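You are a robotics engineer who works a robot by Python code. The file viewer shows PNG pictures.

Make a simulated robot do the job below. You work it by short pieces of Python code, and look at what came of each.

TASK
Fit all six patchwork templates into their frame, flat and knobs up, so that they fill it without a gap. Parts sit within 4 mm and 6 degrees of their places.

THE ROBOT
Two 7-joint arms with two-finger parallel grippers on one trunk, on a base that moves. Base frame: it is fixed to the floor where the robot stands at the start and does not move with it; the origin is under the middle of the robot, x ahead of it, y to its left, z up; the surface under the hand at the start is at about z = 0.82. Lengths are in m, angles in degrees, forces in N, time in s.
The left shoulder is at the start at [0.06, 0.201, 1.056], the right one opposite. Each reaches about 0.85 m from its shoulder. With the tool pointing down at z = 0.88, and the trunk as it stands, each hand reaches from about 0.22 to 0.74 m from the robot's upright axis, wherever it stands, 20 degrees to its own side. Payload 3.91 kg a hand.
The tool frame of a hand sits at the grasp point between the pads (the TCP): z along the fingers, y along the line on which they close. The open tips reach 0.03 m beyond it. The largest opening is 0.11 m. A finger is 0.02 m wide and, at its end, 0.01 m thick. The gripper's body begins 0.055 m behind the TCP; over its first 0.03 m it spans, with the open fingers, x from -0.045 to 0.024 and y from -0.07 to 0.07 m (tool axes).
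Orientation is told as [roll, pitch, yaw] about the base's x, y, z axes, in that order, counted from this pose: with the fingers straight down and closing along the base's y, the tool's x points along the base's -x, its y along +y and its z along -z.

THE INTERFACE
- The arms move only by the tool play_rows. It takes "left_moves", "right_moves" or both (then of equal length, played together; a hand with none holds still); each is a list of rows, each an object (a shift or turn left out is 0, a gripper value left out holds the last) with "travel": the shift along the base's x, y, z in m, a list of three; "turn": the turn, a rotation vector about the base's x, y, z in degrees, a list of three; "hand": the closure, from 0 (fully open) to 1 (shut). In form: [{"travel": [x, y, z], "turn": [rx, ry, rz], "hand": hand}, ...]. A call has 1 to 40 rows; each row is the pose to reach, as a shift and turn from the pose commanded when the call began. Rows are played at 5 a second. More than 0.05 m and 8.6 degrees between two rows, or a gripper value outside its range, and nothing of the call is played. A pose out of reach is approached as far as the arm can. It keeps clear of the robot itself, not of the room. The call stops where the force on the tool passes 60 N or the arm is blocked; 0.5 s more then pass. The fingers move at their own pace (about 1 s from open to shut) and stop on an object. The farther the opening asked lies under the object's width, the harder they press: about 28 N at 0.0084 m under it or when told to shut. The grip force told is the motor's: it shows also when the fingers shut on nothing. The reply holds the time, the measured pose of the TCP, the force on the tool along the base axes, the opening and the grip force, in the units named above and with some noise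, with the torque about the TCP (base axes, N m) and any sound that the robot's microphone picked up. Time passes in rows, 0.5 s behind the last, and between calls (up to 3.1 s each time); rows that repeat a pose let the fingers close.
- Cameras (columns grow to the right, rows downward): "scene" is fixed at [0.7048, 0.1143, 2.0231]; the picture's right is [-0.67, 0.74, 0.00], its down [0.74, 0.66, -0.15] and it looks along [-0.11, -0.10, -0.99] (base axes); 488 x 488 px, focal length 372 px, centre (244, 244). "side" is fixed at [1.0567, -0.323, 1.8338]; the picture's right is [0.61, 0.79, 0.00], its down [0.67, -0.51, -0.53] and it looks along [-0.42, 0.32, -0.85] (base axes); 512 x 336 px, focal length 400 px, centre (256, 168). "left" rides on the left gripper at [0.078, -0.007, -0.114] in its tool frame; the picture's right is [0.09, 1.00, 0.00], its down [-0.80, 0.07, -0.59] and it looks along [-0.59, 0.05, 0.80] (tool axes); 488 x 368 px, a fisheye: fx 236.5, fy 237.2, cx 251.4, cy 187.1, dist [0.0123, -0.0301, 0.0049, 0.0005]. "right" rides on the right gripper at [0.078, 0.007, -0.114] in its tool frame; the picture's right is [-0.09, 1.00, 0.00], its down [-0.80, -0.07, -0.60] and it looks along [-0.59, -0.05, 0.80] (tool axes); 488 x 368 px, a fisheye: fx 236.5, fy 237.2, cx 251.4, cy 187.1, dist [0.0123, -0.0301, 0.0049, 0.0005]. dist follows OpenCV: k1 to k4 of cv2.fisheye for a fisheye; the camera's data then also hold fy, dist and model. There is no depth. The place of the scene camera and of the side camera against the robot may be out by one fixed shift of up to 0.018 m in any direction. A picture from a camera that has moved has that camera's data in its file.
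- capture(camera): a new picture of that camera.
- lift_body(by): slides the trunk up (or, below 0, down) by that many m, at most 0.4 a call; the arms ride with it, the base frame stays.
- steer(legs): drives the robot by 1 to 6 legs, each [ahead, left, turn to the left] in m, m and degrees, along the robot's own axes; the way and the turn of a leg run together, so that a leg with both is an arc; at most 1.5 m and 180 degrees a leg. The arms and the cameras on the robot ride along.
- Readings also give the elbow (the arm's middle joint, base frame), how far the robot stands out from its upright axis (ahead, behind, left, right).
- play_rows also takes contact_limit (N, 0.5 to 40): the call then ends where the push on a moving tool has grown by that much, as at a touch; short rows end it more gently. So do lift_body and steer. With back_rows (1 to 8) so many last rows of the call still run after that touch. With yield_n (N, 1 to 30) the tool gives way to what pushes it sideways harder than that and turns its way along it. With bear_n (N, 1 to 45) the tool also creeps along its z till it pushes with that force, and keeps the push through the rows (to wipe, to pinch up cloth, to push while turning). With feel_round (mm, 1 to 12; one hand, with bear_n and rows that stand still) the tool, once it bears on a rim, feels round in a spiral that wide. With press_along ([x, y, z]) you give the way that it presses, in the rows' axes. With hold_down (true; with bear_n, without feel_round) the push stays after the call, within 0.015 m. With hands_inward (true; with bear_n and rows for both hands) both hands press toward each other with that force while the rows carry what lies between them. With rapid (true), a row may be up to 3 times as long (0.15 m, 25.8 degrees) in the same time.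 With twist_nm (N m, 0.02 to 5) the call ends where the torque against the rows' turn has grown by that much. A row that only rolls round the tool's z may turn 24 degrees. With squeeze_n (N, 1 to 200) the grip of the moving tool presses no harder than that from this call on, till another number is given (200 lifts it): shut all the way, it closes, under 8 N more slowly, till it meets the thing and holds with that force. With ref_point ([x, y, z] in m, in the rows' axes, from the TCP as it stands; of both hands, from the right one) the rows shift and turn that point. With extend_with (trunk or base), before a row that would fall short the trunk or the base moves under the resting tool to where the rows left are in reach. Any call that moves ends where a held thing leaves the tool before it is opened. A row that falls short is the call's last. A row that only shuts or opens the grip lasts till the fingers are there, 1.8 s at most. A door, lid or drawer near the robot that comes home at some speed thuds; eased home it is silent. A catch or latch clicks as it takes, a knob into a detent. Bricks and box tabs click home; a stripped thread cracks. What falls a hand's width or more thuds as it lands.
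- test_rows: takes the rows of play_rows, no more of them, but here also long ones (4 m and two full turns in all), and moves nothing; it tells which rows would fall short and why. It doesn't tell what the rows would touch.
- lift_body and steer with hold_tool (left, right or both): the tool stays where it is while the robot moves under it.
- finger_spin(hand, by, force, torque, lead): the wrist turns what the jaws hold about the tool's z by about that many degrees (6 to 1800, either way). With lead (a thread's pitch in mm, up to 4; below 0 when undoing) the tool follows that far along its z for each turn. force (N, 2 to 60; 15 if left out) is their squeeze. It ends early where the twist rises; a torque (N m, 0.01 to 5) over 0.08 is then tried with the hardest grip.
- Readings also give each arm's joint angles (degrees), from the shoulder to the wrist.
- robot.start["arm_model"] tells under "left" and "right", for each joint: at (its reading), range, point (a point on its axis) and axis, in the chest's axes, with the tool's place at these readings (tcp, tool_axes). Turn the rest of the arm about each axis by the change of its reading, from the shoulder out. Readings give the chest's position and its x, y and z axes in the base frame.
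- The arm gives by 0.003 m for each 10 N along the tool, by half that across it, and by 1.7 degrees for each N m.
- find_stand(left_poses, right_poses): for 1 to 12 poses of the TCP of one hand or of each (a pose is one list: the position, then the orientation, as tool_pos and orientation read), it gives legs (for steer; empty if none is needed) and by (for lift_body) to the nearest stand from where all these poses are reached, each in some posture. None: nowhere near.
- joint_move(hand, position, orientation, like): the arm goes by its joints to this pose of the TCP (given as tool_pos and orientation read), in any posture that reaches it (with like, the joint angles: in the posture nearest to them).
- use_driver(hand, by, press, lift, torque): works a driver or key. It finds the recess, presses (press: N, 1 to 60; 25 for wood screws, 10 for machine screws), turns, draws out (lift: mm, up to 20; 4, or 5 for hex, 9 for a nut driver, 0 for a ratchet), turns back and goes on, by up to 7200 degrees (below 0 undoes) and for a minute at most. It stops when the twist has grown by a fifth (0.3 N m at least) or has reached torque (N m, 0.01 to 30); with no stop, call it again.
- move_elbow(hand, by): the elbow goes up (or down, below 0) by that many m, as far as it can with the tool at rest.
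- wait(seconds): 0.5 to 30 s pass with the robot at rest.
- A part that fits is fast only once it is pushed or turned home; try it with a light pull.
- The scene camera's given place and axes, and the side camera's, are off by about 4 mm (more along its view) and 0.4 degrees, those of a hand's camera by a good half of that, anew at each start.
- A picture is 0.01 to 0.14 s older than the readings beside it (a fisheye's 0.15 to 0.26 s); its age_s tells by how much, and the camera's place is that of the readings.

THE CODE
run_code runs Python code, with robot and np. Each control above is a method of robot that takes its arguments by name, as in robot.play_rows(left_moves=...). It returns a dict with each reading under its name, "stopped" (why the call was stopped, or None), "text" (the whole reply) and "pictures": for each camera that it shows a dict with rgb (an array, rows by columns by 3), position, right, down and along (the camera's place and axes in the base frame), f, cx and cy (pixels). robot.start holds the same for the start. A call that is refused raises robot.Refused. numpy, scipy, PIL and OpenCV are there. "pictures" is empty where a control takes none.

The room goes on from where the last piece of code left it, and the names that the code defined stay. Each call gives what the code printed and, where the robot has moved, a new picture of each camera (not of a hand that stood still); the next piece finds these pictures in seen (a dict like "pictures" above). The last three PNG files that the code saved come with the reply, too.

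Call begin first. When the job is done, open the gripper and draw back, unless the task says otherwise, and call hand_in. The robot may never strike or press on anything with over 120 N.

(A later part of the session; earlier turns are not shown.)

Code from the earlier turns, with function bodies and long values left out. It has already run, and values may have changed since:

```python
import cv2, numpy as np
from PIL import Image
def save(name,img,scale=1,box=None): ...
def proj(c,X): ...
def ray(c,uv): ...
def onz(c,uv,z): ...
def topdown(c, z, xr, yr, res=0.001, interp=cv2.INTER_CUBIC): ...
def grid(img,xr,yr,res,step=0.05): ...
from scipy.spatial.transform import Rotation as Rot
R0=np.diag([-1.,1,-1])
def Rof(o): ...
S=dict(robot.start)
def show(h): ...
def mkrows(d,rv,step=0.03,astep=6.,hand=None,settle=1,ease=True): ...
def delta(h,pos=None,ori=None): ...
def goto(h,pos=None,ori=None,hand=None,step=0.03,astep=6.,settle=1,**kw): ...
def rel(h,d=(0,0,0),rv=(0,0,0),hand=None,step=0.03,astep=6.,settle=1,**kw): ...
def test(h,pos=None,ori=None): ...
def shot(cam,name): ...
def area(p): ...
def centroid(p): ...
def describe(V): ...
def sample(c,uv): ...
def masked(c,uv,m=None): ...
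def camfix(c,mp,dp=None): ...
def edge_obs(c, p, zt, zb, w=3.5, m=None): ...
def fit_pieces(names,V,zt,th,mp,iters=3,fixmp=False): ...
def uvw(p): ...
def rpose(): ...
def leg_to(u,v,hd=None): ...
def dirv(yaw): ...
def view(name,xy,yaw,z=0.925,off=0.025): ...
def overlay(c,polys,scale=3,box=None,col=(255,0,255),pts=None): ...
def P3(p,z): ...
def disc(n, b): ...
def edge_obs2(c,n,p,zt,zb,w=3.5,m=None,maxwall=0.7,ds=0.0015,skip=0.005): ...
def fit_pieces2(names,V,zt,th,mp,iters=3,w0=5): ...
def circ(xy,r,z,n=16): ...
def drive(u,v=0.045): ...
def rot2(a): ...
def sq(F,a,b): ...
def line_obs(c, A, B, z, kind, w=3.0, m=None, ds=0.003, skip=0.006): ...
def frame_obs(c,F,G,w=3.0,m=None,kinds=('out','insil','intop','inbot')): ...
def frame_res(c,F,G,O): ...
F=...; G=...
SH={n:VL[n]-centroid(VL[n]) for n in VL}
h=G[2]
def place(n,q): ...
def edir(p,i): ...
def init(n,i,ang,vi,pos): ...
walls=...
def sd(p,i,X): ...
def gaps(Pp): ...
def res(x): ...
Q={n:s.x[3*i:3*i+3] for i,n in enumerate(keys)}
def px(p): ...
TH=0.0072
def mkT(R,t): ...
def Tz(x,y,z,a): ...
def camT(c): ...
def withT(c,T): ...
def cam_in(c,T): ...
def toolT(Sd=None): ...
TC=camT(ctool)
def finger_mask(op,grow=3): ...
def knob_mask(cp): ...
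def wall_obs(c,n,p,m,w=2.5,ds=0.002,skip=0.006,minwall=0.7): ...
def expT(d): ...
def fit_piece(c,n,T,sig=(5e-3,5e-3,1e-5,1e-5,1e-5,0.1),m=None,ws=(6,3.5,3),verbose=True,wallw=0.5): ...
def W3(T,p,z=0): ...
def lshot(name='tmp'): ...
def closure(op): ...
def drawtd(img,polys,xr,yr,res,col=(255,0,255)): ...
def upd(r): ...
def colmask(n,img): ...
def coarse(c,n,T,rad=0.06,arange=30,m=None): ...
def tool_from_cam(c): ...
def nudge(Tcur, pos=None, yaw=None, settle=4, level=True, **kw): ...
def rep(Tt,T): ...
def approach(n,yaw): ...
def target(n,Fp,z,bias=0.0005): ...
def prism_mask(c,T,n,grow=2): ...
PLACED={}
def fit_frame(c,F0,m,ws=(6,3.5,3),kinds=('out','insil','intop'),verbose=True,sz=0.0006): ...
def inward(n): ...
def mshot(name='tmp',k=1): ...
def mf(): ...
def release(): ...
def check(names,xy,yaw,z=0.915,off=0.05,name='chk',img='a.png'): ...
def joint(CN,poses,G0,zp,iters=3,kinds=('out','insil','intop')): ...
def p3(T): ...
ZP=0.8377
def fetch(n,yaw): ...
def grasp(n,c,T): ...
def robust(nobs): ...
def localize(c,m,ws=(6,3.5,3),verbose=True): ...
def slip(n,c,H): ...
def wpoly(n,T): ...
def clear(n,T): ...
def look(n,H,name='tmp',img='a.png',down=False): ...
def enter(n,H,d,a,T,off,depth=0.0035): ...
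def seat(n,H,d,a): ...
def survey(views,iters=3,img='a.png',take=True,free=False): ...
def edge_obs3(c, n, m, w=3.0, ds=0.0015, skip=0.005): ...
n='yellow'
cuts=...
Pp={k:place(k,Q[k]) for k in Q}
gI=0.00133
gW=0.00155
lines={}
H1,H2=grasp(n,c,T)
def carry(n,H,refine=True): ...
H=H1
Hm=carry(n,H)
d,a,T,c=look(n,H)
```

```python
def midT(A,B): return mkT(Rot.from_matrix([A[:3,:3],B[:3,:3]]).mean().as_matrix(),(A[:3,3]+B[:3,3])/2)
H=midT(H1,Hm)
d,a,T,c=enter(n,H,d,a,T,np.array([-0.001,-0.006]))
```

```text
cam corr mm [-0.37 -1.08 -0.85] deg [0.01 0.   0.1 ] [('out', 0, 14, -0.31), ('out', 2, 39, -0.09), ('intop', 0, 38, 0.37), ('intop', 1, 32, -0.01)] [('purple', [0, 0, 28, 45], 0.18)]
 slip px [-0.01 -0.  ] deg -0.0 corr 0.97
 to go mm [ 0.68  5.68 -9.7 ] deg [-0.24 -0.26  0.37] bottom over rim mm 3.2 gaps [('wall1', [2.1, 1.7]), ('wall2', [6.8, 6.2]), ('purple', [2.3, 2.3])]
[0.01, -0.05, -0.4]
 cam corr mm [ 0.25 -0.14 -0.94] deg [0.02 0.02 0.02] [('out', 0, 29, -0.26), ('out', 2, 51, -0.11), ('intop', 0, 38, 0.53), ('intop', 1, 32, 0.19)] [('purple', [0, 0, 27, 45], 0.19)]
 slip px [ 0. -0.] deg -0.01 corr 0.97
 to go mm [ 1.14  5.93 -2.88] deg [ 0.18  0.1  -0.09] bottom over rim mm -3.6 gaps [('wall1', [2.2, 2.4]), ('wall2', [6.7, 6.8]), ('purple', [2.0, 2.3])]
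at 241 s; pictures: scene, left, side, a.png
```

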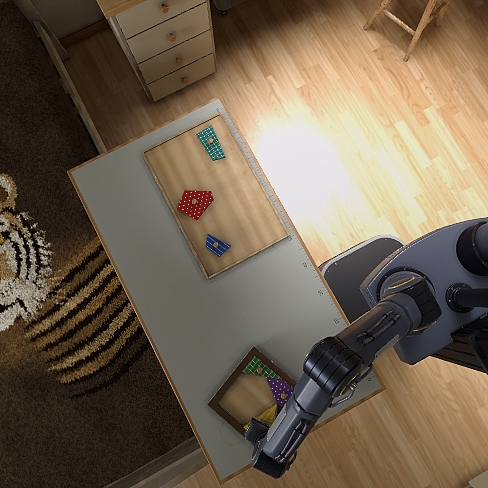

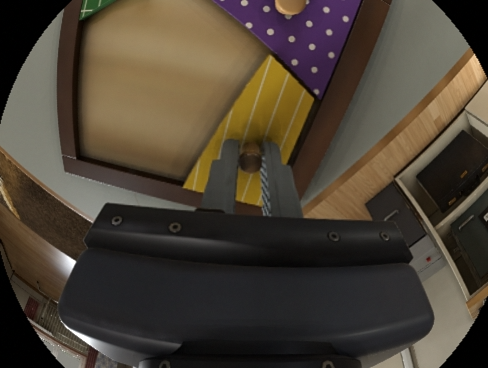

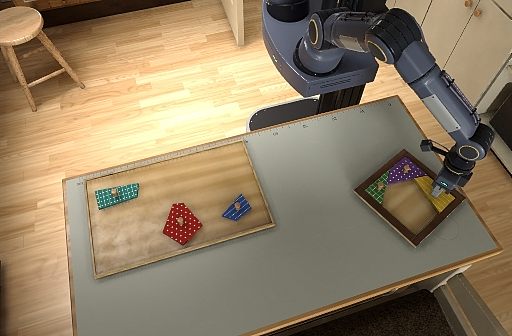

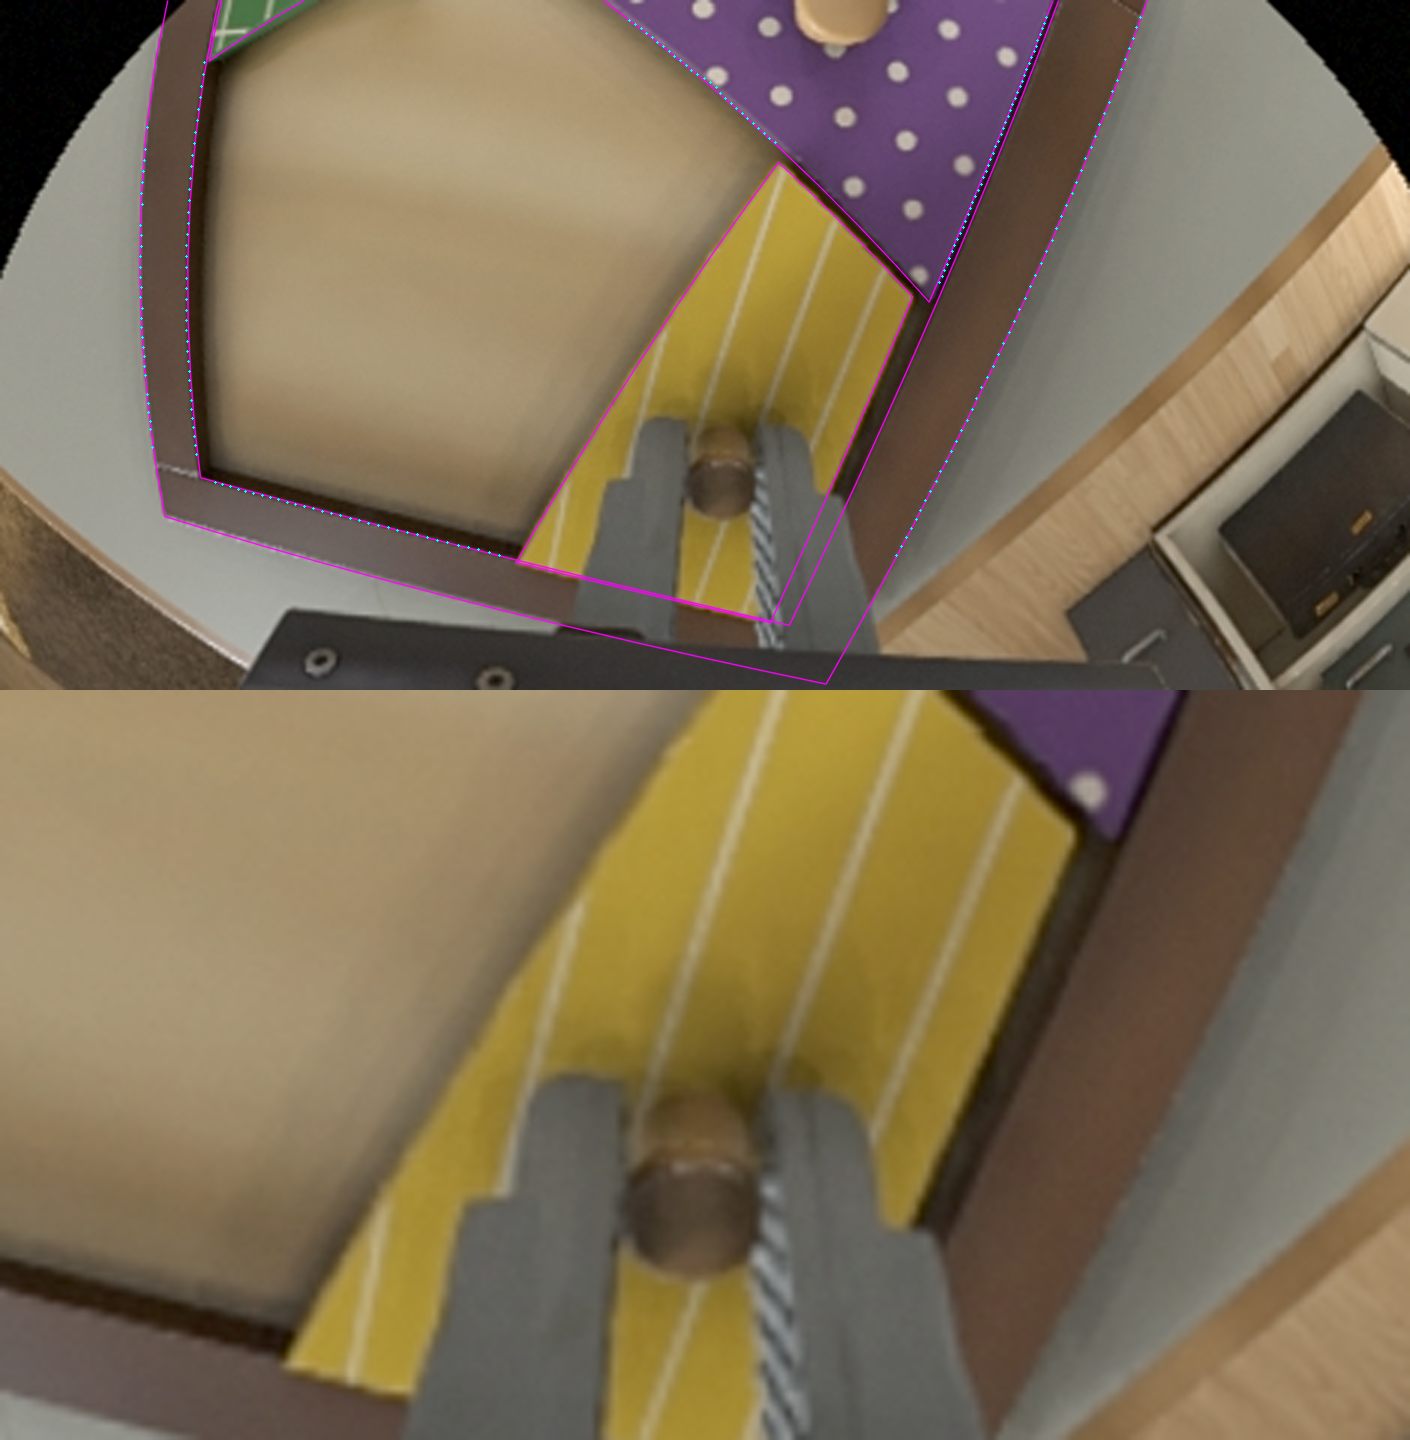

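```python
d,a,T,c=seat(n,H,d,a)
```

```text
STOPPED stopped in row 7 (left hand): the force on the tool changed by as much as was asked; the commanded pose now lies on the row's line, as far along as the tool got
[0.01, -0.05, -0.4]
 cam corr mm [-0.61 -0.65 -1.22] deg [0.02 0.02 0.11] [('out', 0, 18, -0.36), ('out', 2, 45, -0.11), ('intop', 0, 37, 0.46), ('intop', 1, 33, 0.14)] [('purple', [0, 0, 27, 44], 0.2)]
 slip px [-0.02 -0.02] deg 0.09 corr 0.97
 to go mm [ 0.48  3.15 -2.22] deg [ 0.05 -0.17 -0.06] bottom over rim mm -4.3 gaps [('wall1', [1.5, 1.5]), ('wall2', [3.9, 4.0]), ('purple', [1.5, 1.8])]
STOPPED stopped in row 5 (left hand): the force on the tool changed by as much as was asked; the commanded pose now lies on the row's line, as far along as the tool got
[-2.12, 0.06, 0.13]
 cam corr mm [-1.34  0.77 -0.67] deg [0.02 0.01 0.15] [('out', 0, 31, -0.22), ('out', 2, 49, -0.11), ('intop', 0, 37, 0.49), ('intop', 1, 34, 0.15)] [('purple', [0, 0, 28, 44], 0.15)]
 slip px [ 0.01 -0.02] deg 0.01 corr 0.97
 top over ZP mm 1.3
 to go mm [0.12 2.09 0.  ] deg [-0.05 -0.19 -0.09] bottom over rim mm -6.5 gaps [('wall1', [1.0, 1.1]), ('wall2', [2.9, 3.0]), ('purple', [1.4, 1.7])]
at 245 s; pictures: scene, left, side, a.png
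```

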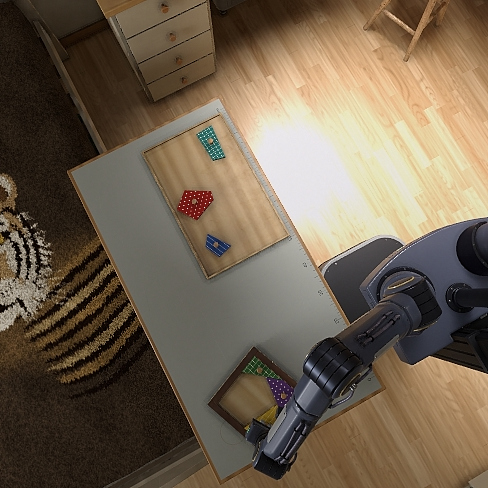

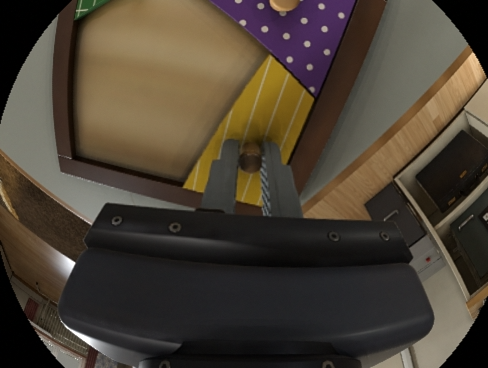

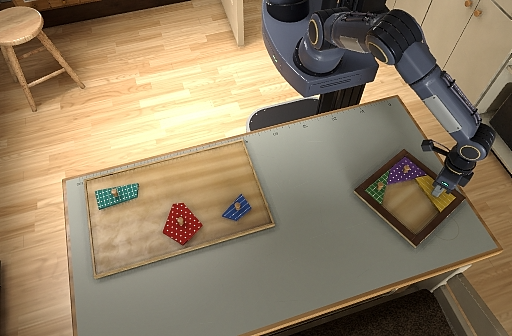

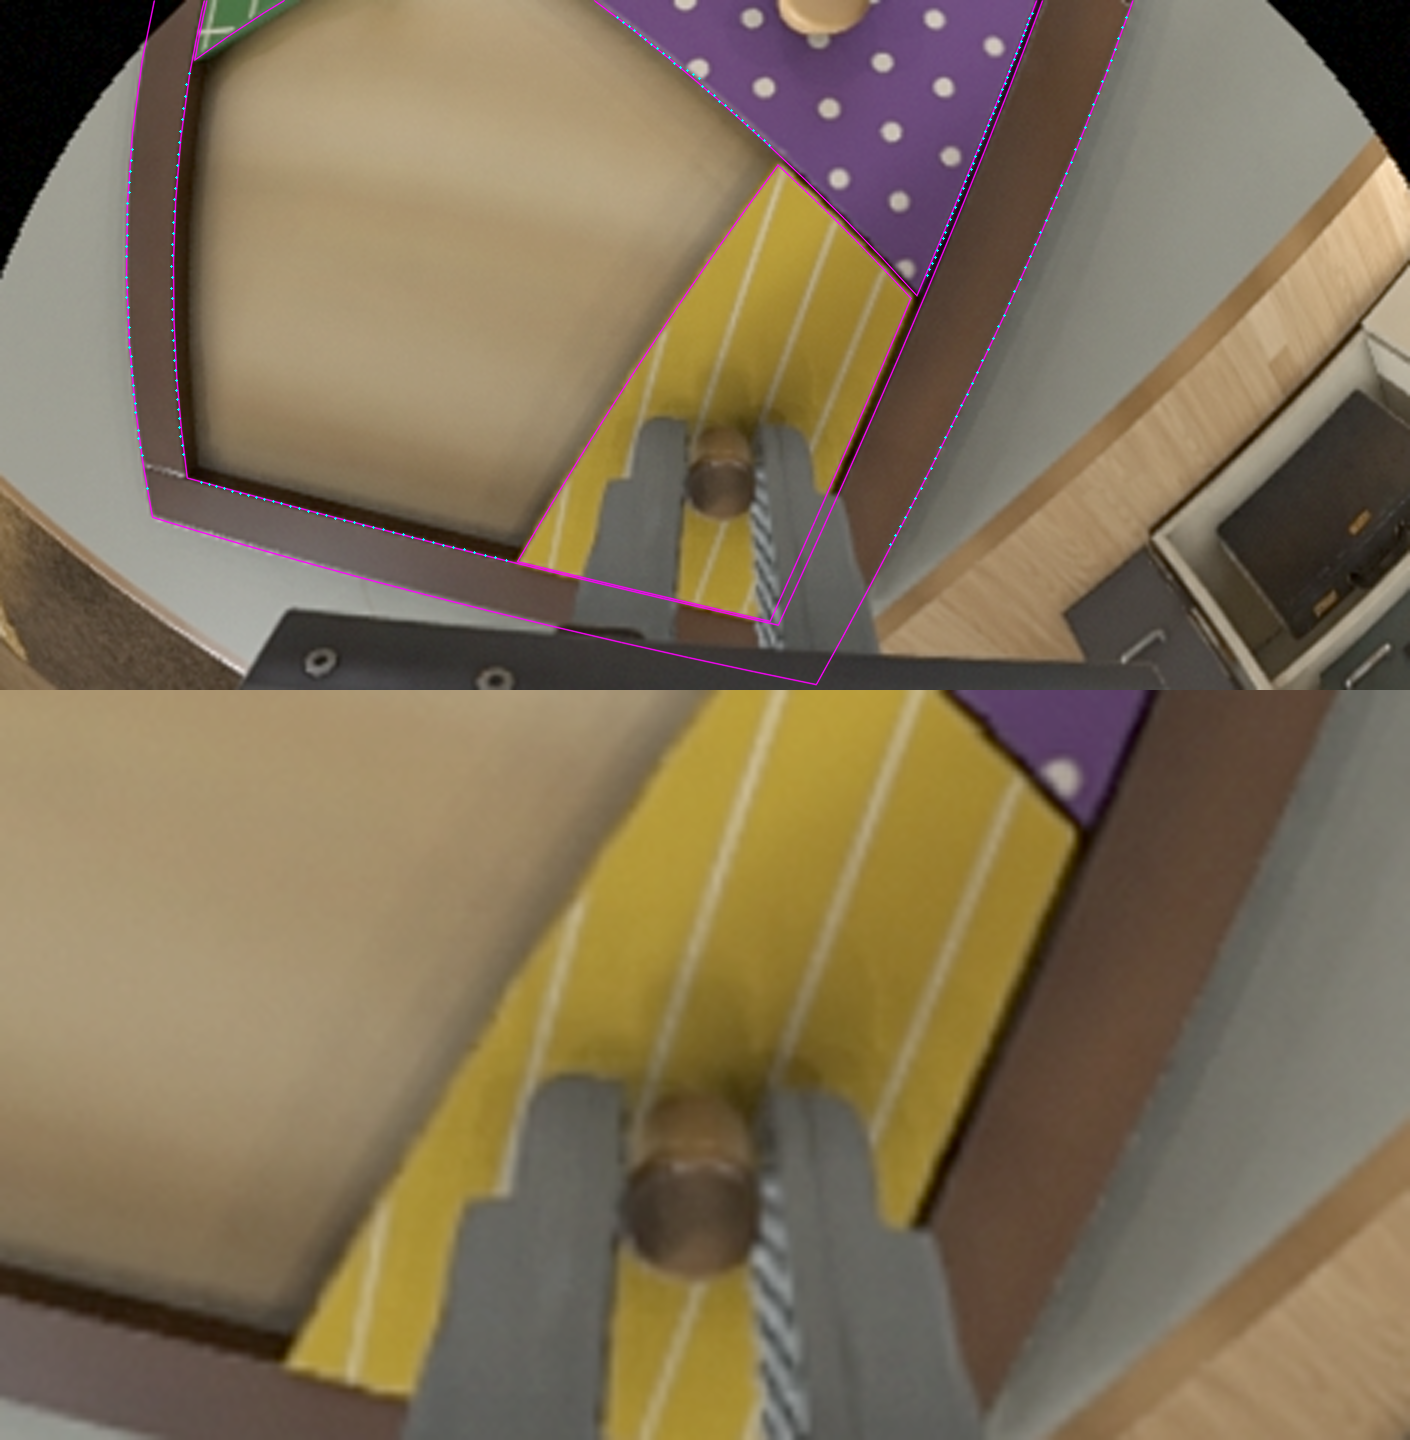

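```python
def stillf():
    upd(robot.wait(seconds=0.6)); print('force',mf(),'moment',S['left_moment']); return np.array(mf())
rel('left',(-0.0007,0,0),settle=2); stillf()
rel('left',(-0.0001,0.002,0),step=0.0007,settle=3,contact_limit=2.5); stillf()
d,a,T,c=look(n,H,n+'_in',img=None)
r=rel('left',(0,0,-0.005),step=0.001,settle=0,contact_limit=2.5); stillf()
d,a,T,c=look(n,H,n+'_down',down=True)
```

```text
force [-0.41, 0.06, -0.47] moment [-0.02, -0.01, 0.0]
force [-0.05, -0.03, -0.5] moment [0.0, -0.01, 0.0]
 cam corr mm [-0.   -0.04 -1.07] deg [0.03 0.01 0.04] [('out', 0, 12, -0.55), ('out', 2, 42, -0.14), ('intop', 0, 37, 0.3), ('intop', 1, 34, 0.18)] [('purple', [0, 0, 29, 43], 0.25)]
 slip px [ 0.   -0.01] deg 0.01 corr 0.97
 to go mm [ 0.9   0.92 -0.98] deg [ 0.11 -0.14 -0.1 ] bottom over rim mm -5.5 gaps [('wall1', [1.7, 1.9]), ('wall2', [1.7, 1.8]), ('purple', [0.2, 0.5])]
STOPPED stopped in row 2 (left hand): the force on the tool changed by as much as was asked; the commanded pose now lies on the row's line, as far along as the tool got
force [-0.18, -0.05, -0.64] moment [0.01, 0.0, -0.01]
 cam corr mm [-0.09 -0.09 -0.99] deg [0.03 0.01 0.08] [('out', 0, 20, -0.33), ('out', 2, 48, -0.14), ('intop', 0, 37, 0.41), ('intop', 1, 34, 0.28)] [('purple', [0, 0, 29, 43], 0.22)]
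 slip px [ 0.01 -0.02] deg 0.01 corr 0.97
 top over ZP mm 0.87
 to go mm [0.58 1.   0.  ] deg [ 0.11 -0.14 -0.13] bottom over rim mm -6.5 gaps [('wall1', [1.4, 1.6]), ('wall2', [1.7, 2.0]), ('purple', [0.5, 0.9])]
at 250 s; pictures: scene, side, a.png
```

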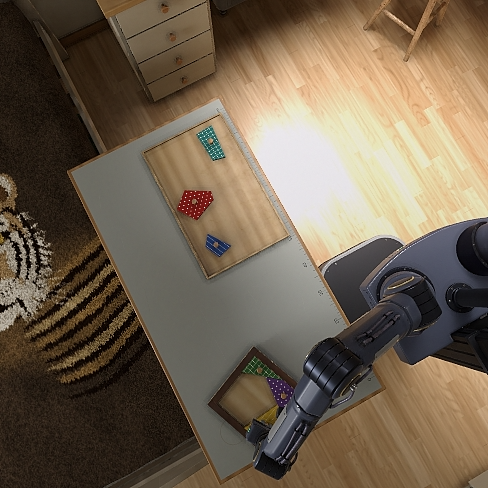

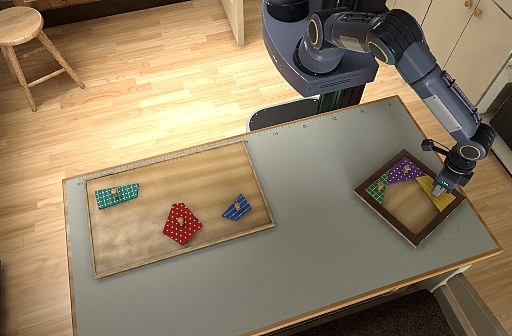

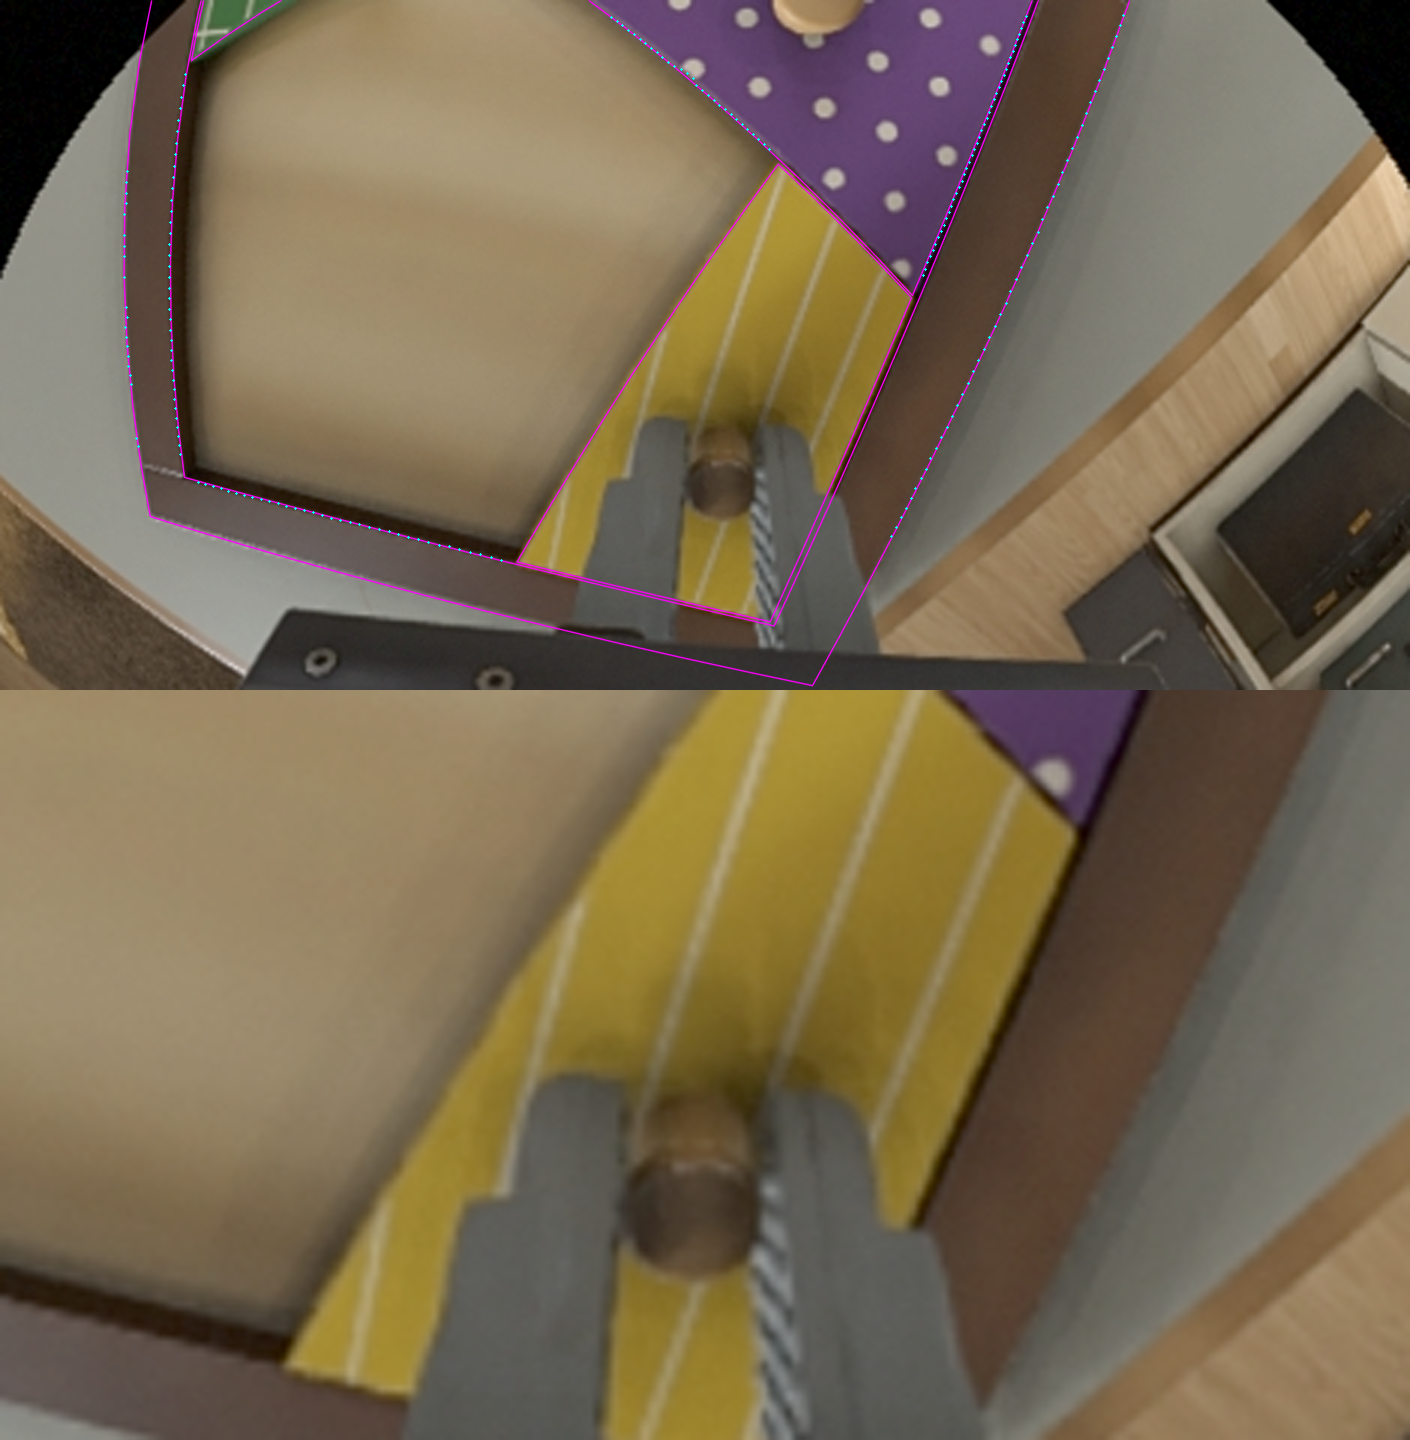

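```python
rel('left',(-0.0002,0.0012,0),step=0.0004,settle=3,contact_limit=2.5); stillf()
d,a,T,c=look(n,H,n+'_down',down=True,img=None)
release(); PLACED[n]=Tz(T[0,3],T[1,3],ZP,p3(T)[2])
VIEWS=[((0.905,0.365,0.945),0),((0.885,0.37,0.935),-85),((0.93,0.40,0.93),40)]
cs=survey(VIEWS)
Gx,cs2,Ts2,sc=joint(['sv0','sv1','sv2'],{k:p3(v) for k,v in PLACED.items()},G,ZP)
```

```text
force [-0.06, -1.66, -0.21] moment [-0.06, 0.0, 0.01]
 cam corr mm [-0.56 -0.63 -1.1 ] deg [0.03 0.02 0.09] [('out', 0, 19, -0.26), ('out', 2, 48, -0.14), ('intop', 0, 36, 0.45), ('intop', 1, 34, 0.28)] [('purple', [0, 0, 29, 43], 0.25)]
 slip px [-0.01 -0.02] deg -0.01 corr 0.97
 top over ZP mm 1.57
 to go mm [ 0.56 -0.25  0.  ] deg [ 0.09 -0.13 -0.07] bottom over rim mm -6.5 gaps [('wall1', [1.4, 1.5]), ('wall2', [0.5, 0.7]), ('purple', [0.0, 0.3])]
left pos [0.9335, 0.4204, 0.872] ori [0.1, -0.4, 14.5] F [-0.1, -0.2, -0.1] M [0.03, -0.01, -0.01] open 0.0334 gf 0.0 q [87.3, 35.1, -33.8, 77.3, 31.9, 56.3, -2.7] stop None t 254.9
n 1337 med 0.179
green off mm [0.98 0.45] deg 0.06 [16, 46, 70] [('wall3', [1.8, 1.9]), ('wall0', [1.3, 1.3]), ('purple', [1.2, 1.2])]
purple off mm [ 0.77 -0.51] deg 0.02 [114, 61, 139, 133] [('wall2', [1.4, 1.4]), ('wall3', [1.6, 1.6]), ('yellow', [0.8, 0.7]), ('green', [1.2, 1.2])]
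yellow off mm [-0.26  0.8 ] deg -0.07 [46, 103, 41, 57] [('wall1', [1.1, 1.1]), ('wall2', [0.1, 0.0]), ('purple', [0.8, 0.7])]
n 1486 med 0.148 piece top - rim mm 1.45 scale 1.0076 inner half 0.09145
[[ 0.62  0.67 -1.04  0.08  0.05 -0.01]
 [ 1.19  0.26 -0.08  0.03  0.01  0.03]
 [ 0.02 -0.63 -0.07 -0.06  0.06  0.02]]
green off target mm [1.12 0.21] deg 0.14
purple off target mm [ 0.95 -0.91] deg 0.01
yellow off target mm [0.53 1.73] deg -0.15
at 269 s; pictures: scene, left, side, a.png
```

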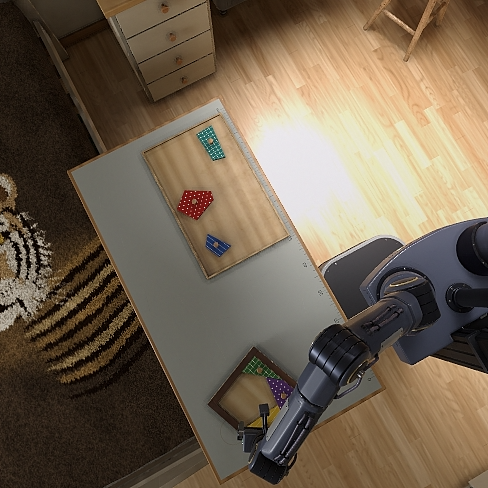

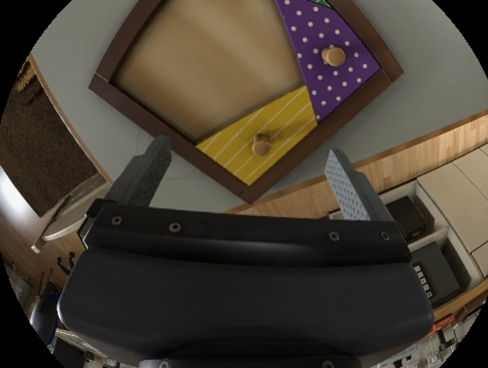

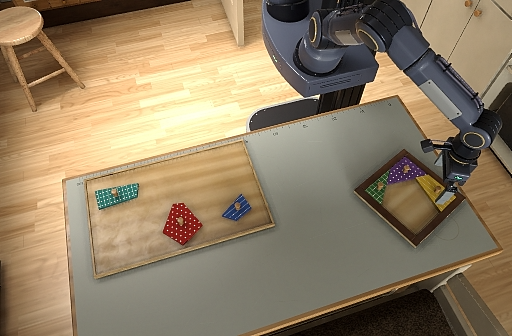

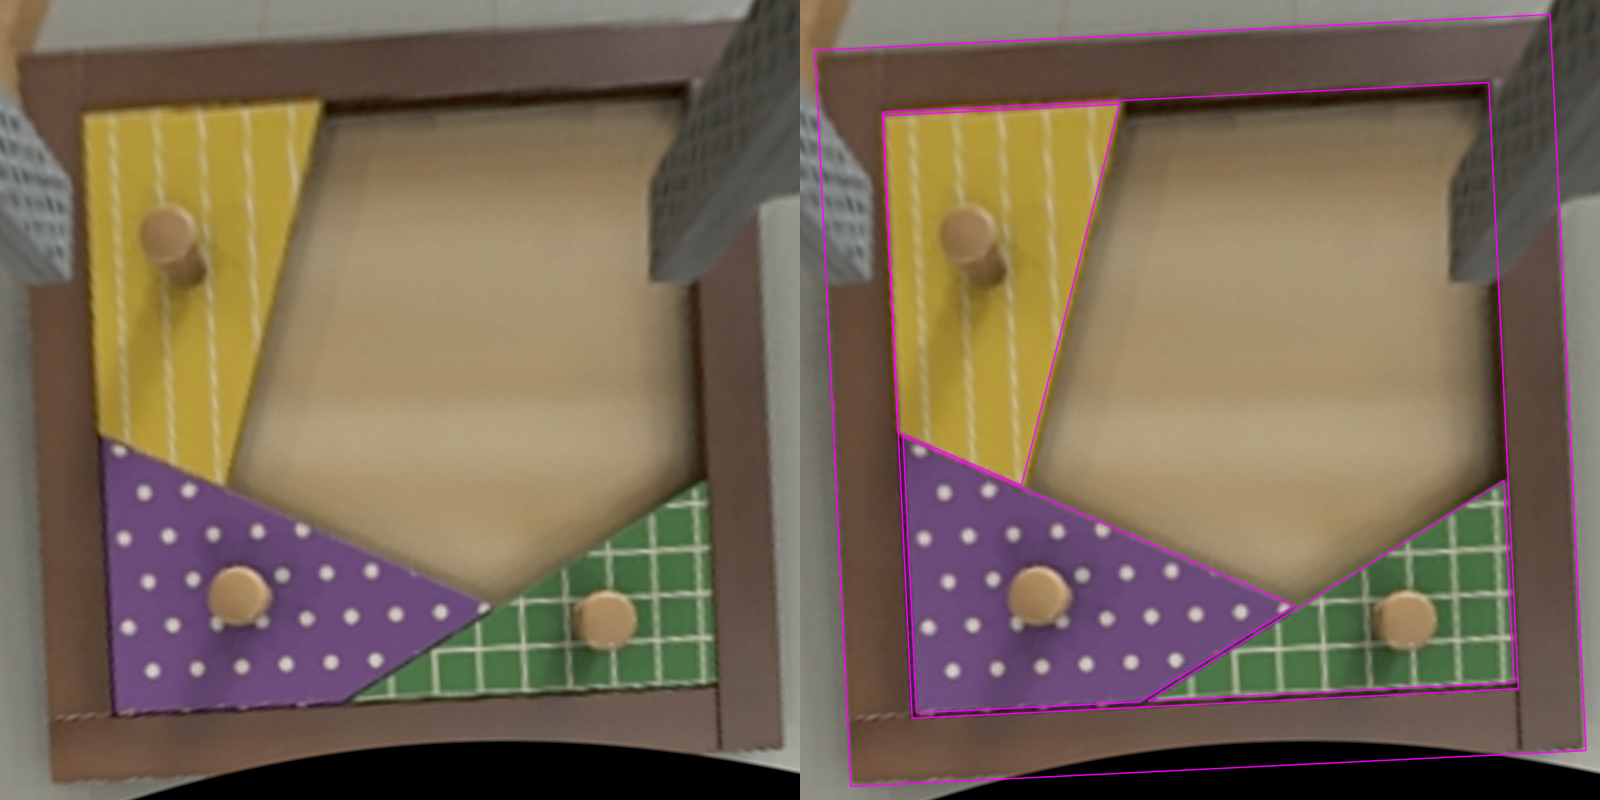

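```python
ZP=0.8382; G[5]=ZP-TH
cs=survey(VIEWS,take=False,img='b.png')
n='red'
c,T,ob=fetch(n,-62)
```

```text
n 1314 med 0.147
green off mm [1.03 0.56] deg 0.07 [15, 47, 69] [('wall3', [1.8, 2.0]), ('wall0', [1.4, 1.4]), ('purple', [1.1, 1.1])]
purple off mm [ 0.83 -0.6 ] deg -0.01 [114, 62, 137, 134] [('wall2', [1.5, 1.5]), ('wall3', [1.7, 1.7]), ('yellow', [0.6, 0.5]), ('green', [1.1, 1.1])]
yellow off mm [-0.38  0.76] deg -0.06 [47, 95, 24, 57] [('wall1', [1.3, 1.2]), ('wall2', [0.1, 0.1]), ('purple', [0.6, 0.5])]
drive None [   0.1611    0.2948 -110.1   ] [0.332 0.051]
every row is in reach
left pos [0.5788, -0.2006, 0.9223] ori [0.1, -0.2, -61.9] F [0.0, -0.2, -0.3] M [0.02, 0.02, 0.01] open 0.04 gf 0.2 q [36.4, 21.8, -18.7, 92.6, -6.7, 50.5, -1.1] stop None t 281.3
 coarse red score 0.75 shift mm 0.0 0.0 deg 0.0
 fit red d mm [-0.65 -0.64 -0.  ] deg [-0.    0.   -0.02] edges [(0, 11, '', -0.13), (1, 28, '', 0.01), (2, 26, '', 0.04), (3, 12, '', -0.01), (4, 32, 'w', 0.09)]
 coarse red score 0.68 shift mm 1.0 1.0 deg 0.0
 fit red d mm [-0.74 -0.08 -0.  ] deg [ 0.    0.   -0.15] edges [(0, 11, '', -0.11), (1, 26, '', -0.01), (2, 27, '', 0.01), (3, 10, '', -0.11), (4, 32, 'w', -0.01)]
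 piece in tool mm [-0.14  0.71 62.37] tool [ 0.578  -0.2016  0.8971] [ 2.000e-02 -1.200e-01 -6.249e+01]
 fit red d mm [0.07 0.51 0.  ] deg [-0.   -0.   -0.03] edges [(0, 11, '', 0.05), (1, 23, '', 0.01), (2, 27, '', 0.15), (3, 10, '', 0.05), (4, 32, 'w', 0.11)]
 piece in tool mm [ 1.09  0.23 36.45] tool [ 0.5791 -0.202   0.8712] [ 6.000e-02 -1.100e-01 -6.193e+01]
left pos [0.5806, -0.2026, 0.8714] ori [0.0, 0.0, -61.9] F [-0.7, 0.2, 0.0] M [-0.02, -0.05, 0.02] open 0.04 gf 0.1 q [38.8, 28.1, -18.1, 93.0, -4.9, 43.8, -2.5] stop None t 285.3
at 285 s; pictures: scene, right, left, side, b.png, a.png
```

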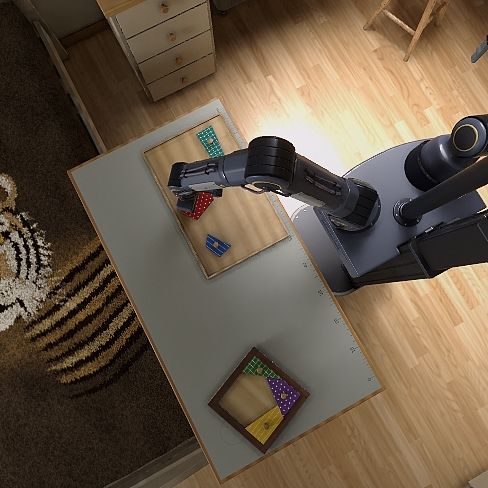

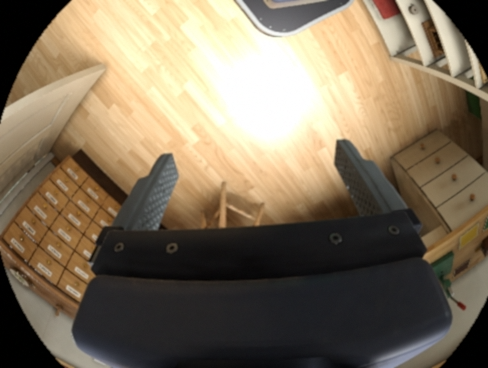

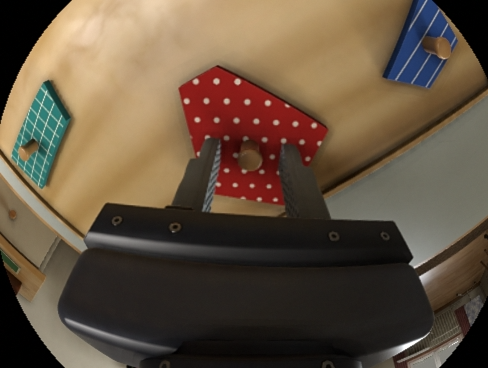

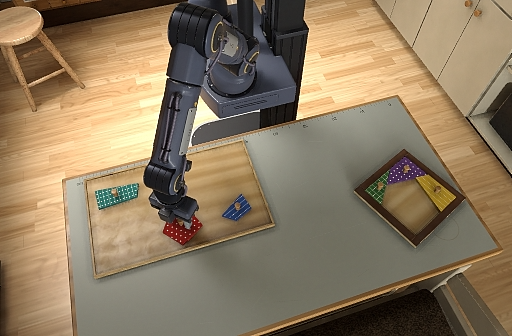

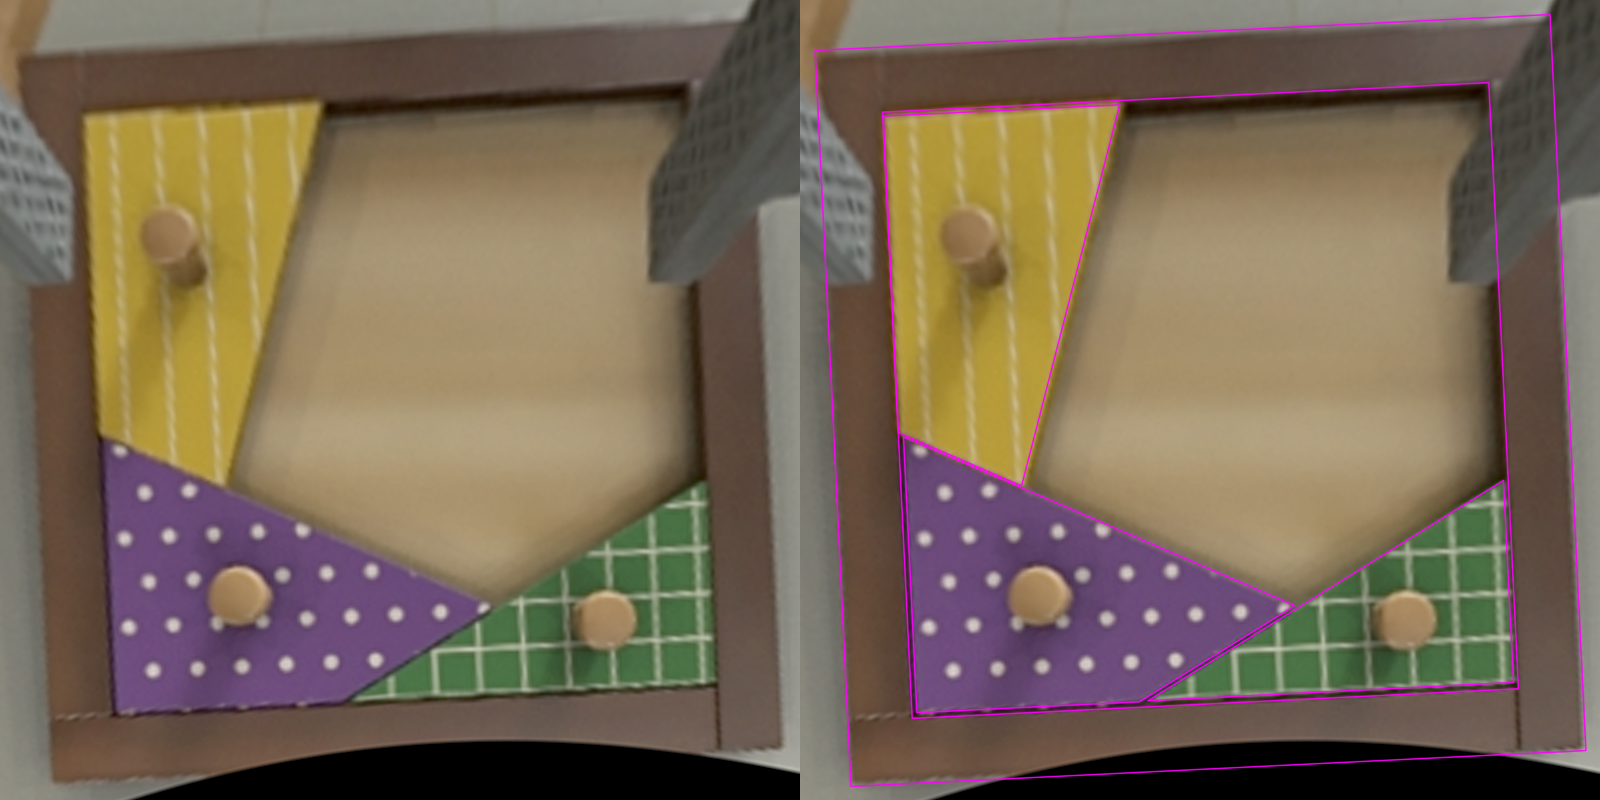

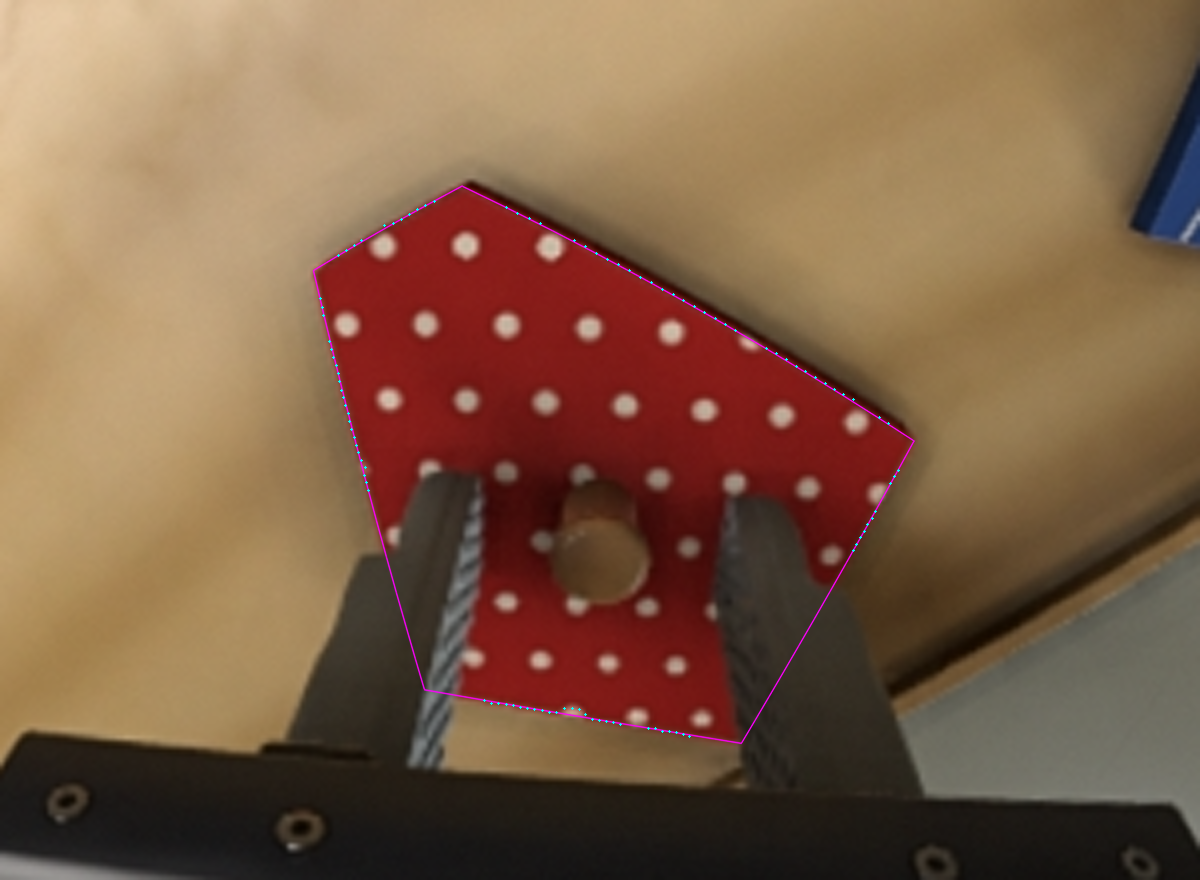

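```python
H1,H2=grasp(n,c,T)
assert 0.012<S['left_opening']<0.018
H=H1; Hm=carry(n,H)
print(clear(n,target(n,F,ZP)))
d,a,T,c=look(n,H)
```

```text
fit red d mm [-0.02  0.08  0.16] deg [-0.   -0.    0.03] edges [(0, 11, '', -0.03), (1, 23, '', -0.02), (2, 27, '', 0.08), (3, 10, '', -0.07), (4, 32, 'w', 0.04)]
left pos [0.5813, -0.2027, 0.8681] ori [0.0, 0.2, -61.9] F [0.6, -0.1, -0.6] M [-0.01, 0.02, -0.01] open 0.0142 gf 18.2 q [39.0, 28.4, -18.1, 93.0, -4.8, 43.7, -2.6] stop None t 288.5
 fit red d mm [ 1.21 -1.76  0.67] deg [ 0.   -0.    0.14] edges [(0, 10, '', -0.0), (1, 31, '', 0.02), (2, 6, '', -0.05), (3, 17, '', 0.06), (4, 32, 'w', 0.01)]
 piece in tool mm [-0.52  0.49 34.34] tool [ 0.5794 -0.2027  0.8697] [  0.11   0.22 -61.92]
left pos [0.5796, -0.2015, 0.9306] ori [0.0, 0.2, -61.9] F [-0.2, -0.7, -1.2] M [0.01, 0.0, 0.01] open 0.0142 gf 18.8 q [36.0, 21.4, -19.0, 91.5, -6.7, 52.5, -1.2] stop None t 292.0
 fit red d mm [0.07 0.4  0.44] deg [-0.18  0.5  -0.11] edges [(0, 11, '', -0.06), (1, 30, '', 0.04), (2, 6, '', 0.14), (3, 19, '', -0.03), (4, 32, 'w', 0.08)]
 piece in tool mm [-0.2   0.73 33.9 ] tool [ 0.5803 -0.2018  0.9312] [  0.15   0.26 -61.86]
 tilt [-0.13  0.48 -0.11]
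target tool [0.888  0.3534 0.9035] [0.11 0.22 0.44]
drive None [   0.2529    0.5698 -110.    ] [0.622 0.044]
 slip px [-0.   -0.02] deg -0.04 corr 0.99
 fit red d mm [-0.02  0.21  0.37] deg [-0.01 -0.    0.03] edges [(0, 12, '', -0.19), (1, 34, '', -0.02), (2, 7, '', 0.62), (3, 19, '', -0.04), (4, 32, 'w', 0.41)]
every row is in reach
left pos [0.8883, 0.3529, 0.9039] ori [0.0, 0.2, 0.1] F [0.0, -0.2, -0.2] M [0.0, 0.02, 0.02] open 0.0142 gf 18.4 q [73.5, 27.3, -38.2, 85.2, 26.7, 55.4, -7.6] stop None t 303.9
[('yellow', [2.6, 2.7]), ('purple', [1.0, 1.0]), ('green', [0.9, 0.8])]
 cam corr mm [-0.23  0.36 -0.89] deg [-0.01  0.02 -0.02] [('out', 0, 22, -0.37), ('out', 2, 61, 0.06), ('out', 3, 34, -0.47), ('intop', 0, 33, 0.22)] [('green', [34, 48, 67], 0.09), ('purple', [38, 21, 70, 49], 0.04), ('yellow', [0, 0, 11], 1.34)]
 slip px [ 0.   -0.03] deg -0.07 corr 0.99
 to go mm [-1.000e-02  1.900e-01 -3.053e+01] deg [ 0.14 -0.03  0.27] bottom over rim mm 24.5 gaps [('yellow', [3.0, 2.7]), ('purple', [1.3, 0.9]), ('green', [0.8, 0.6])]
at 304 s; pictures: scene, right, left, side, b.png, a.png
```

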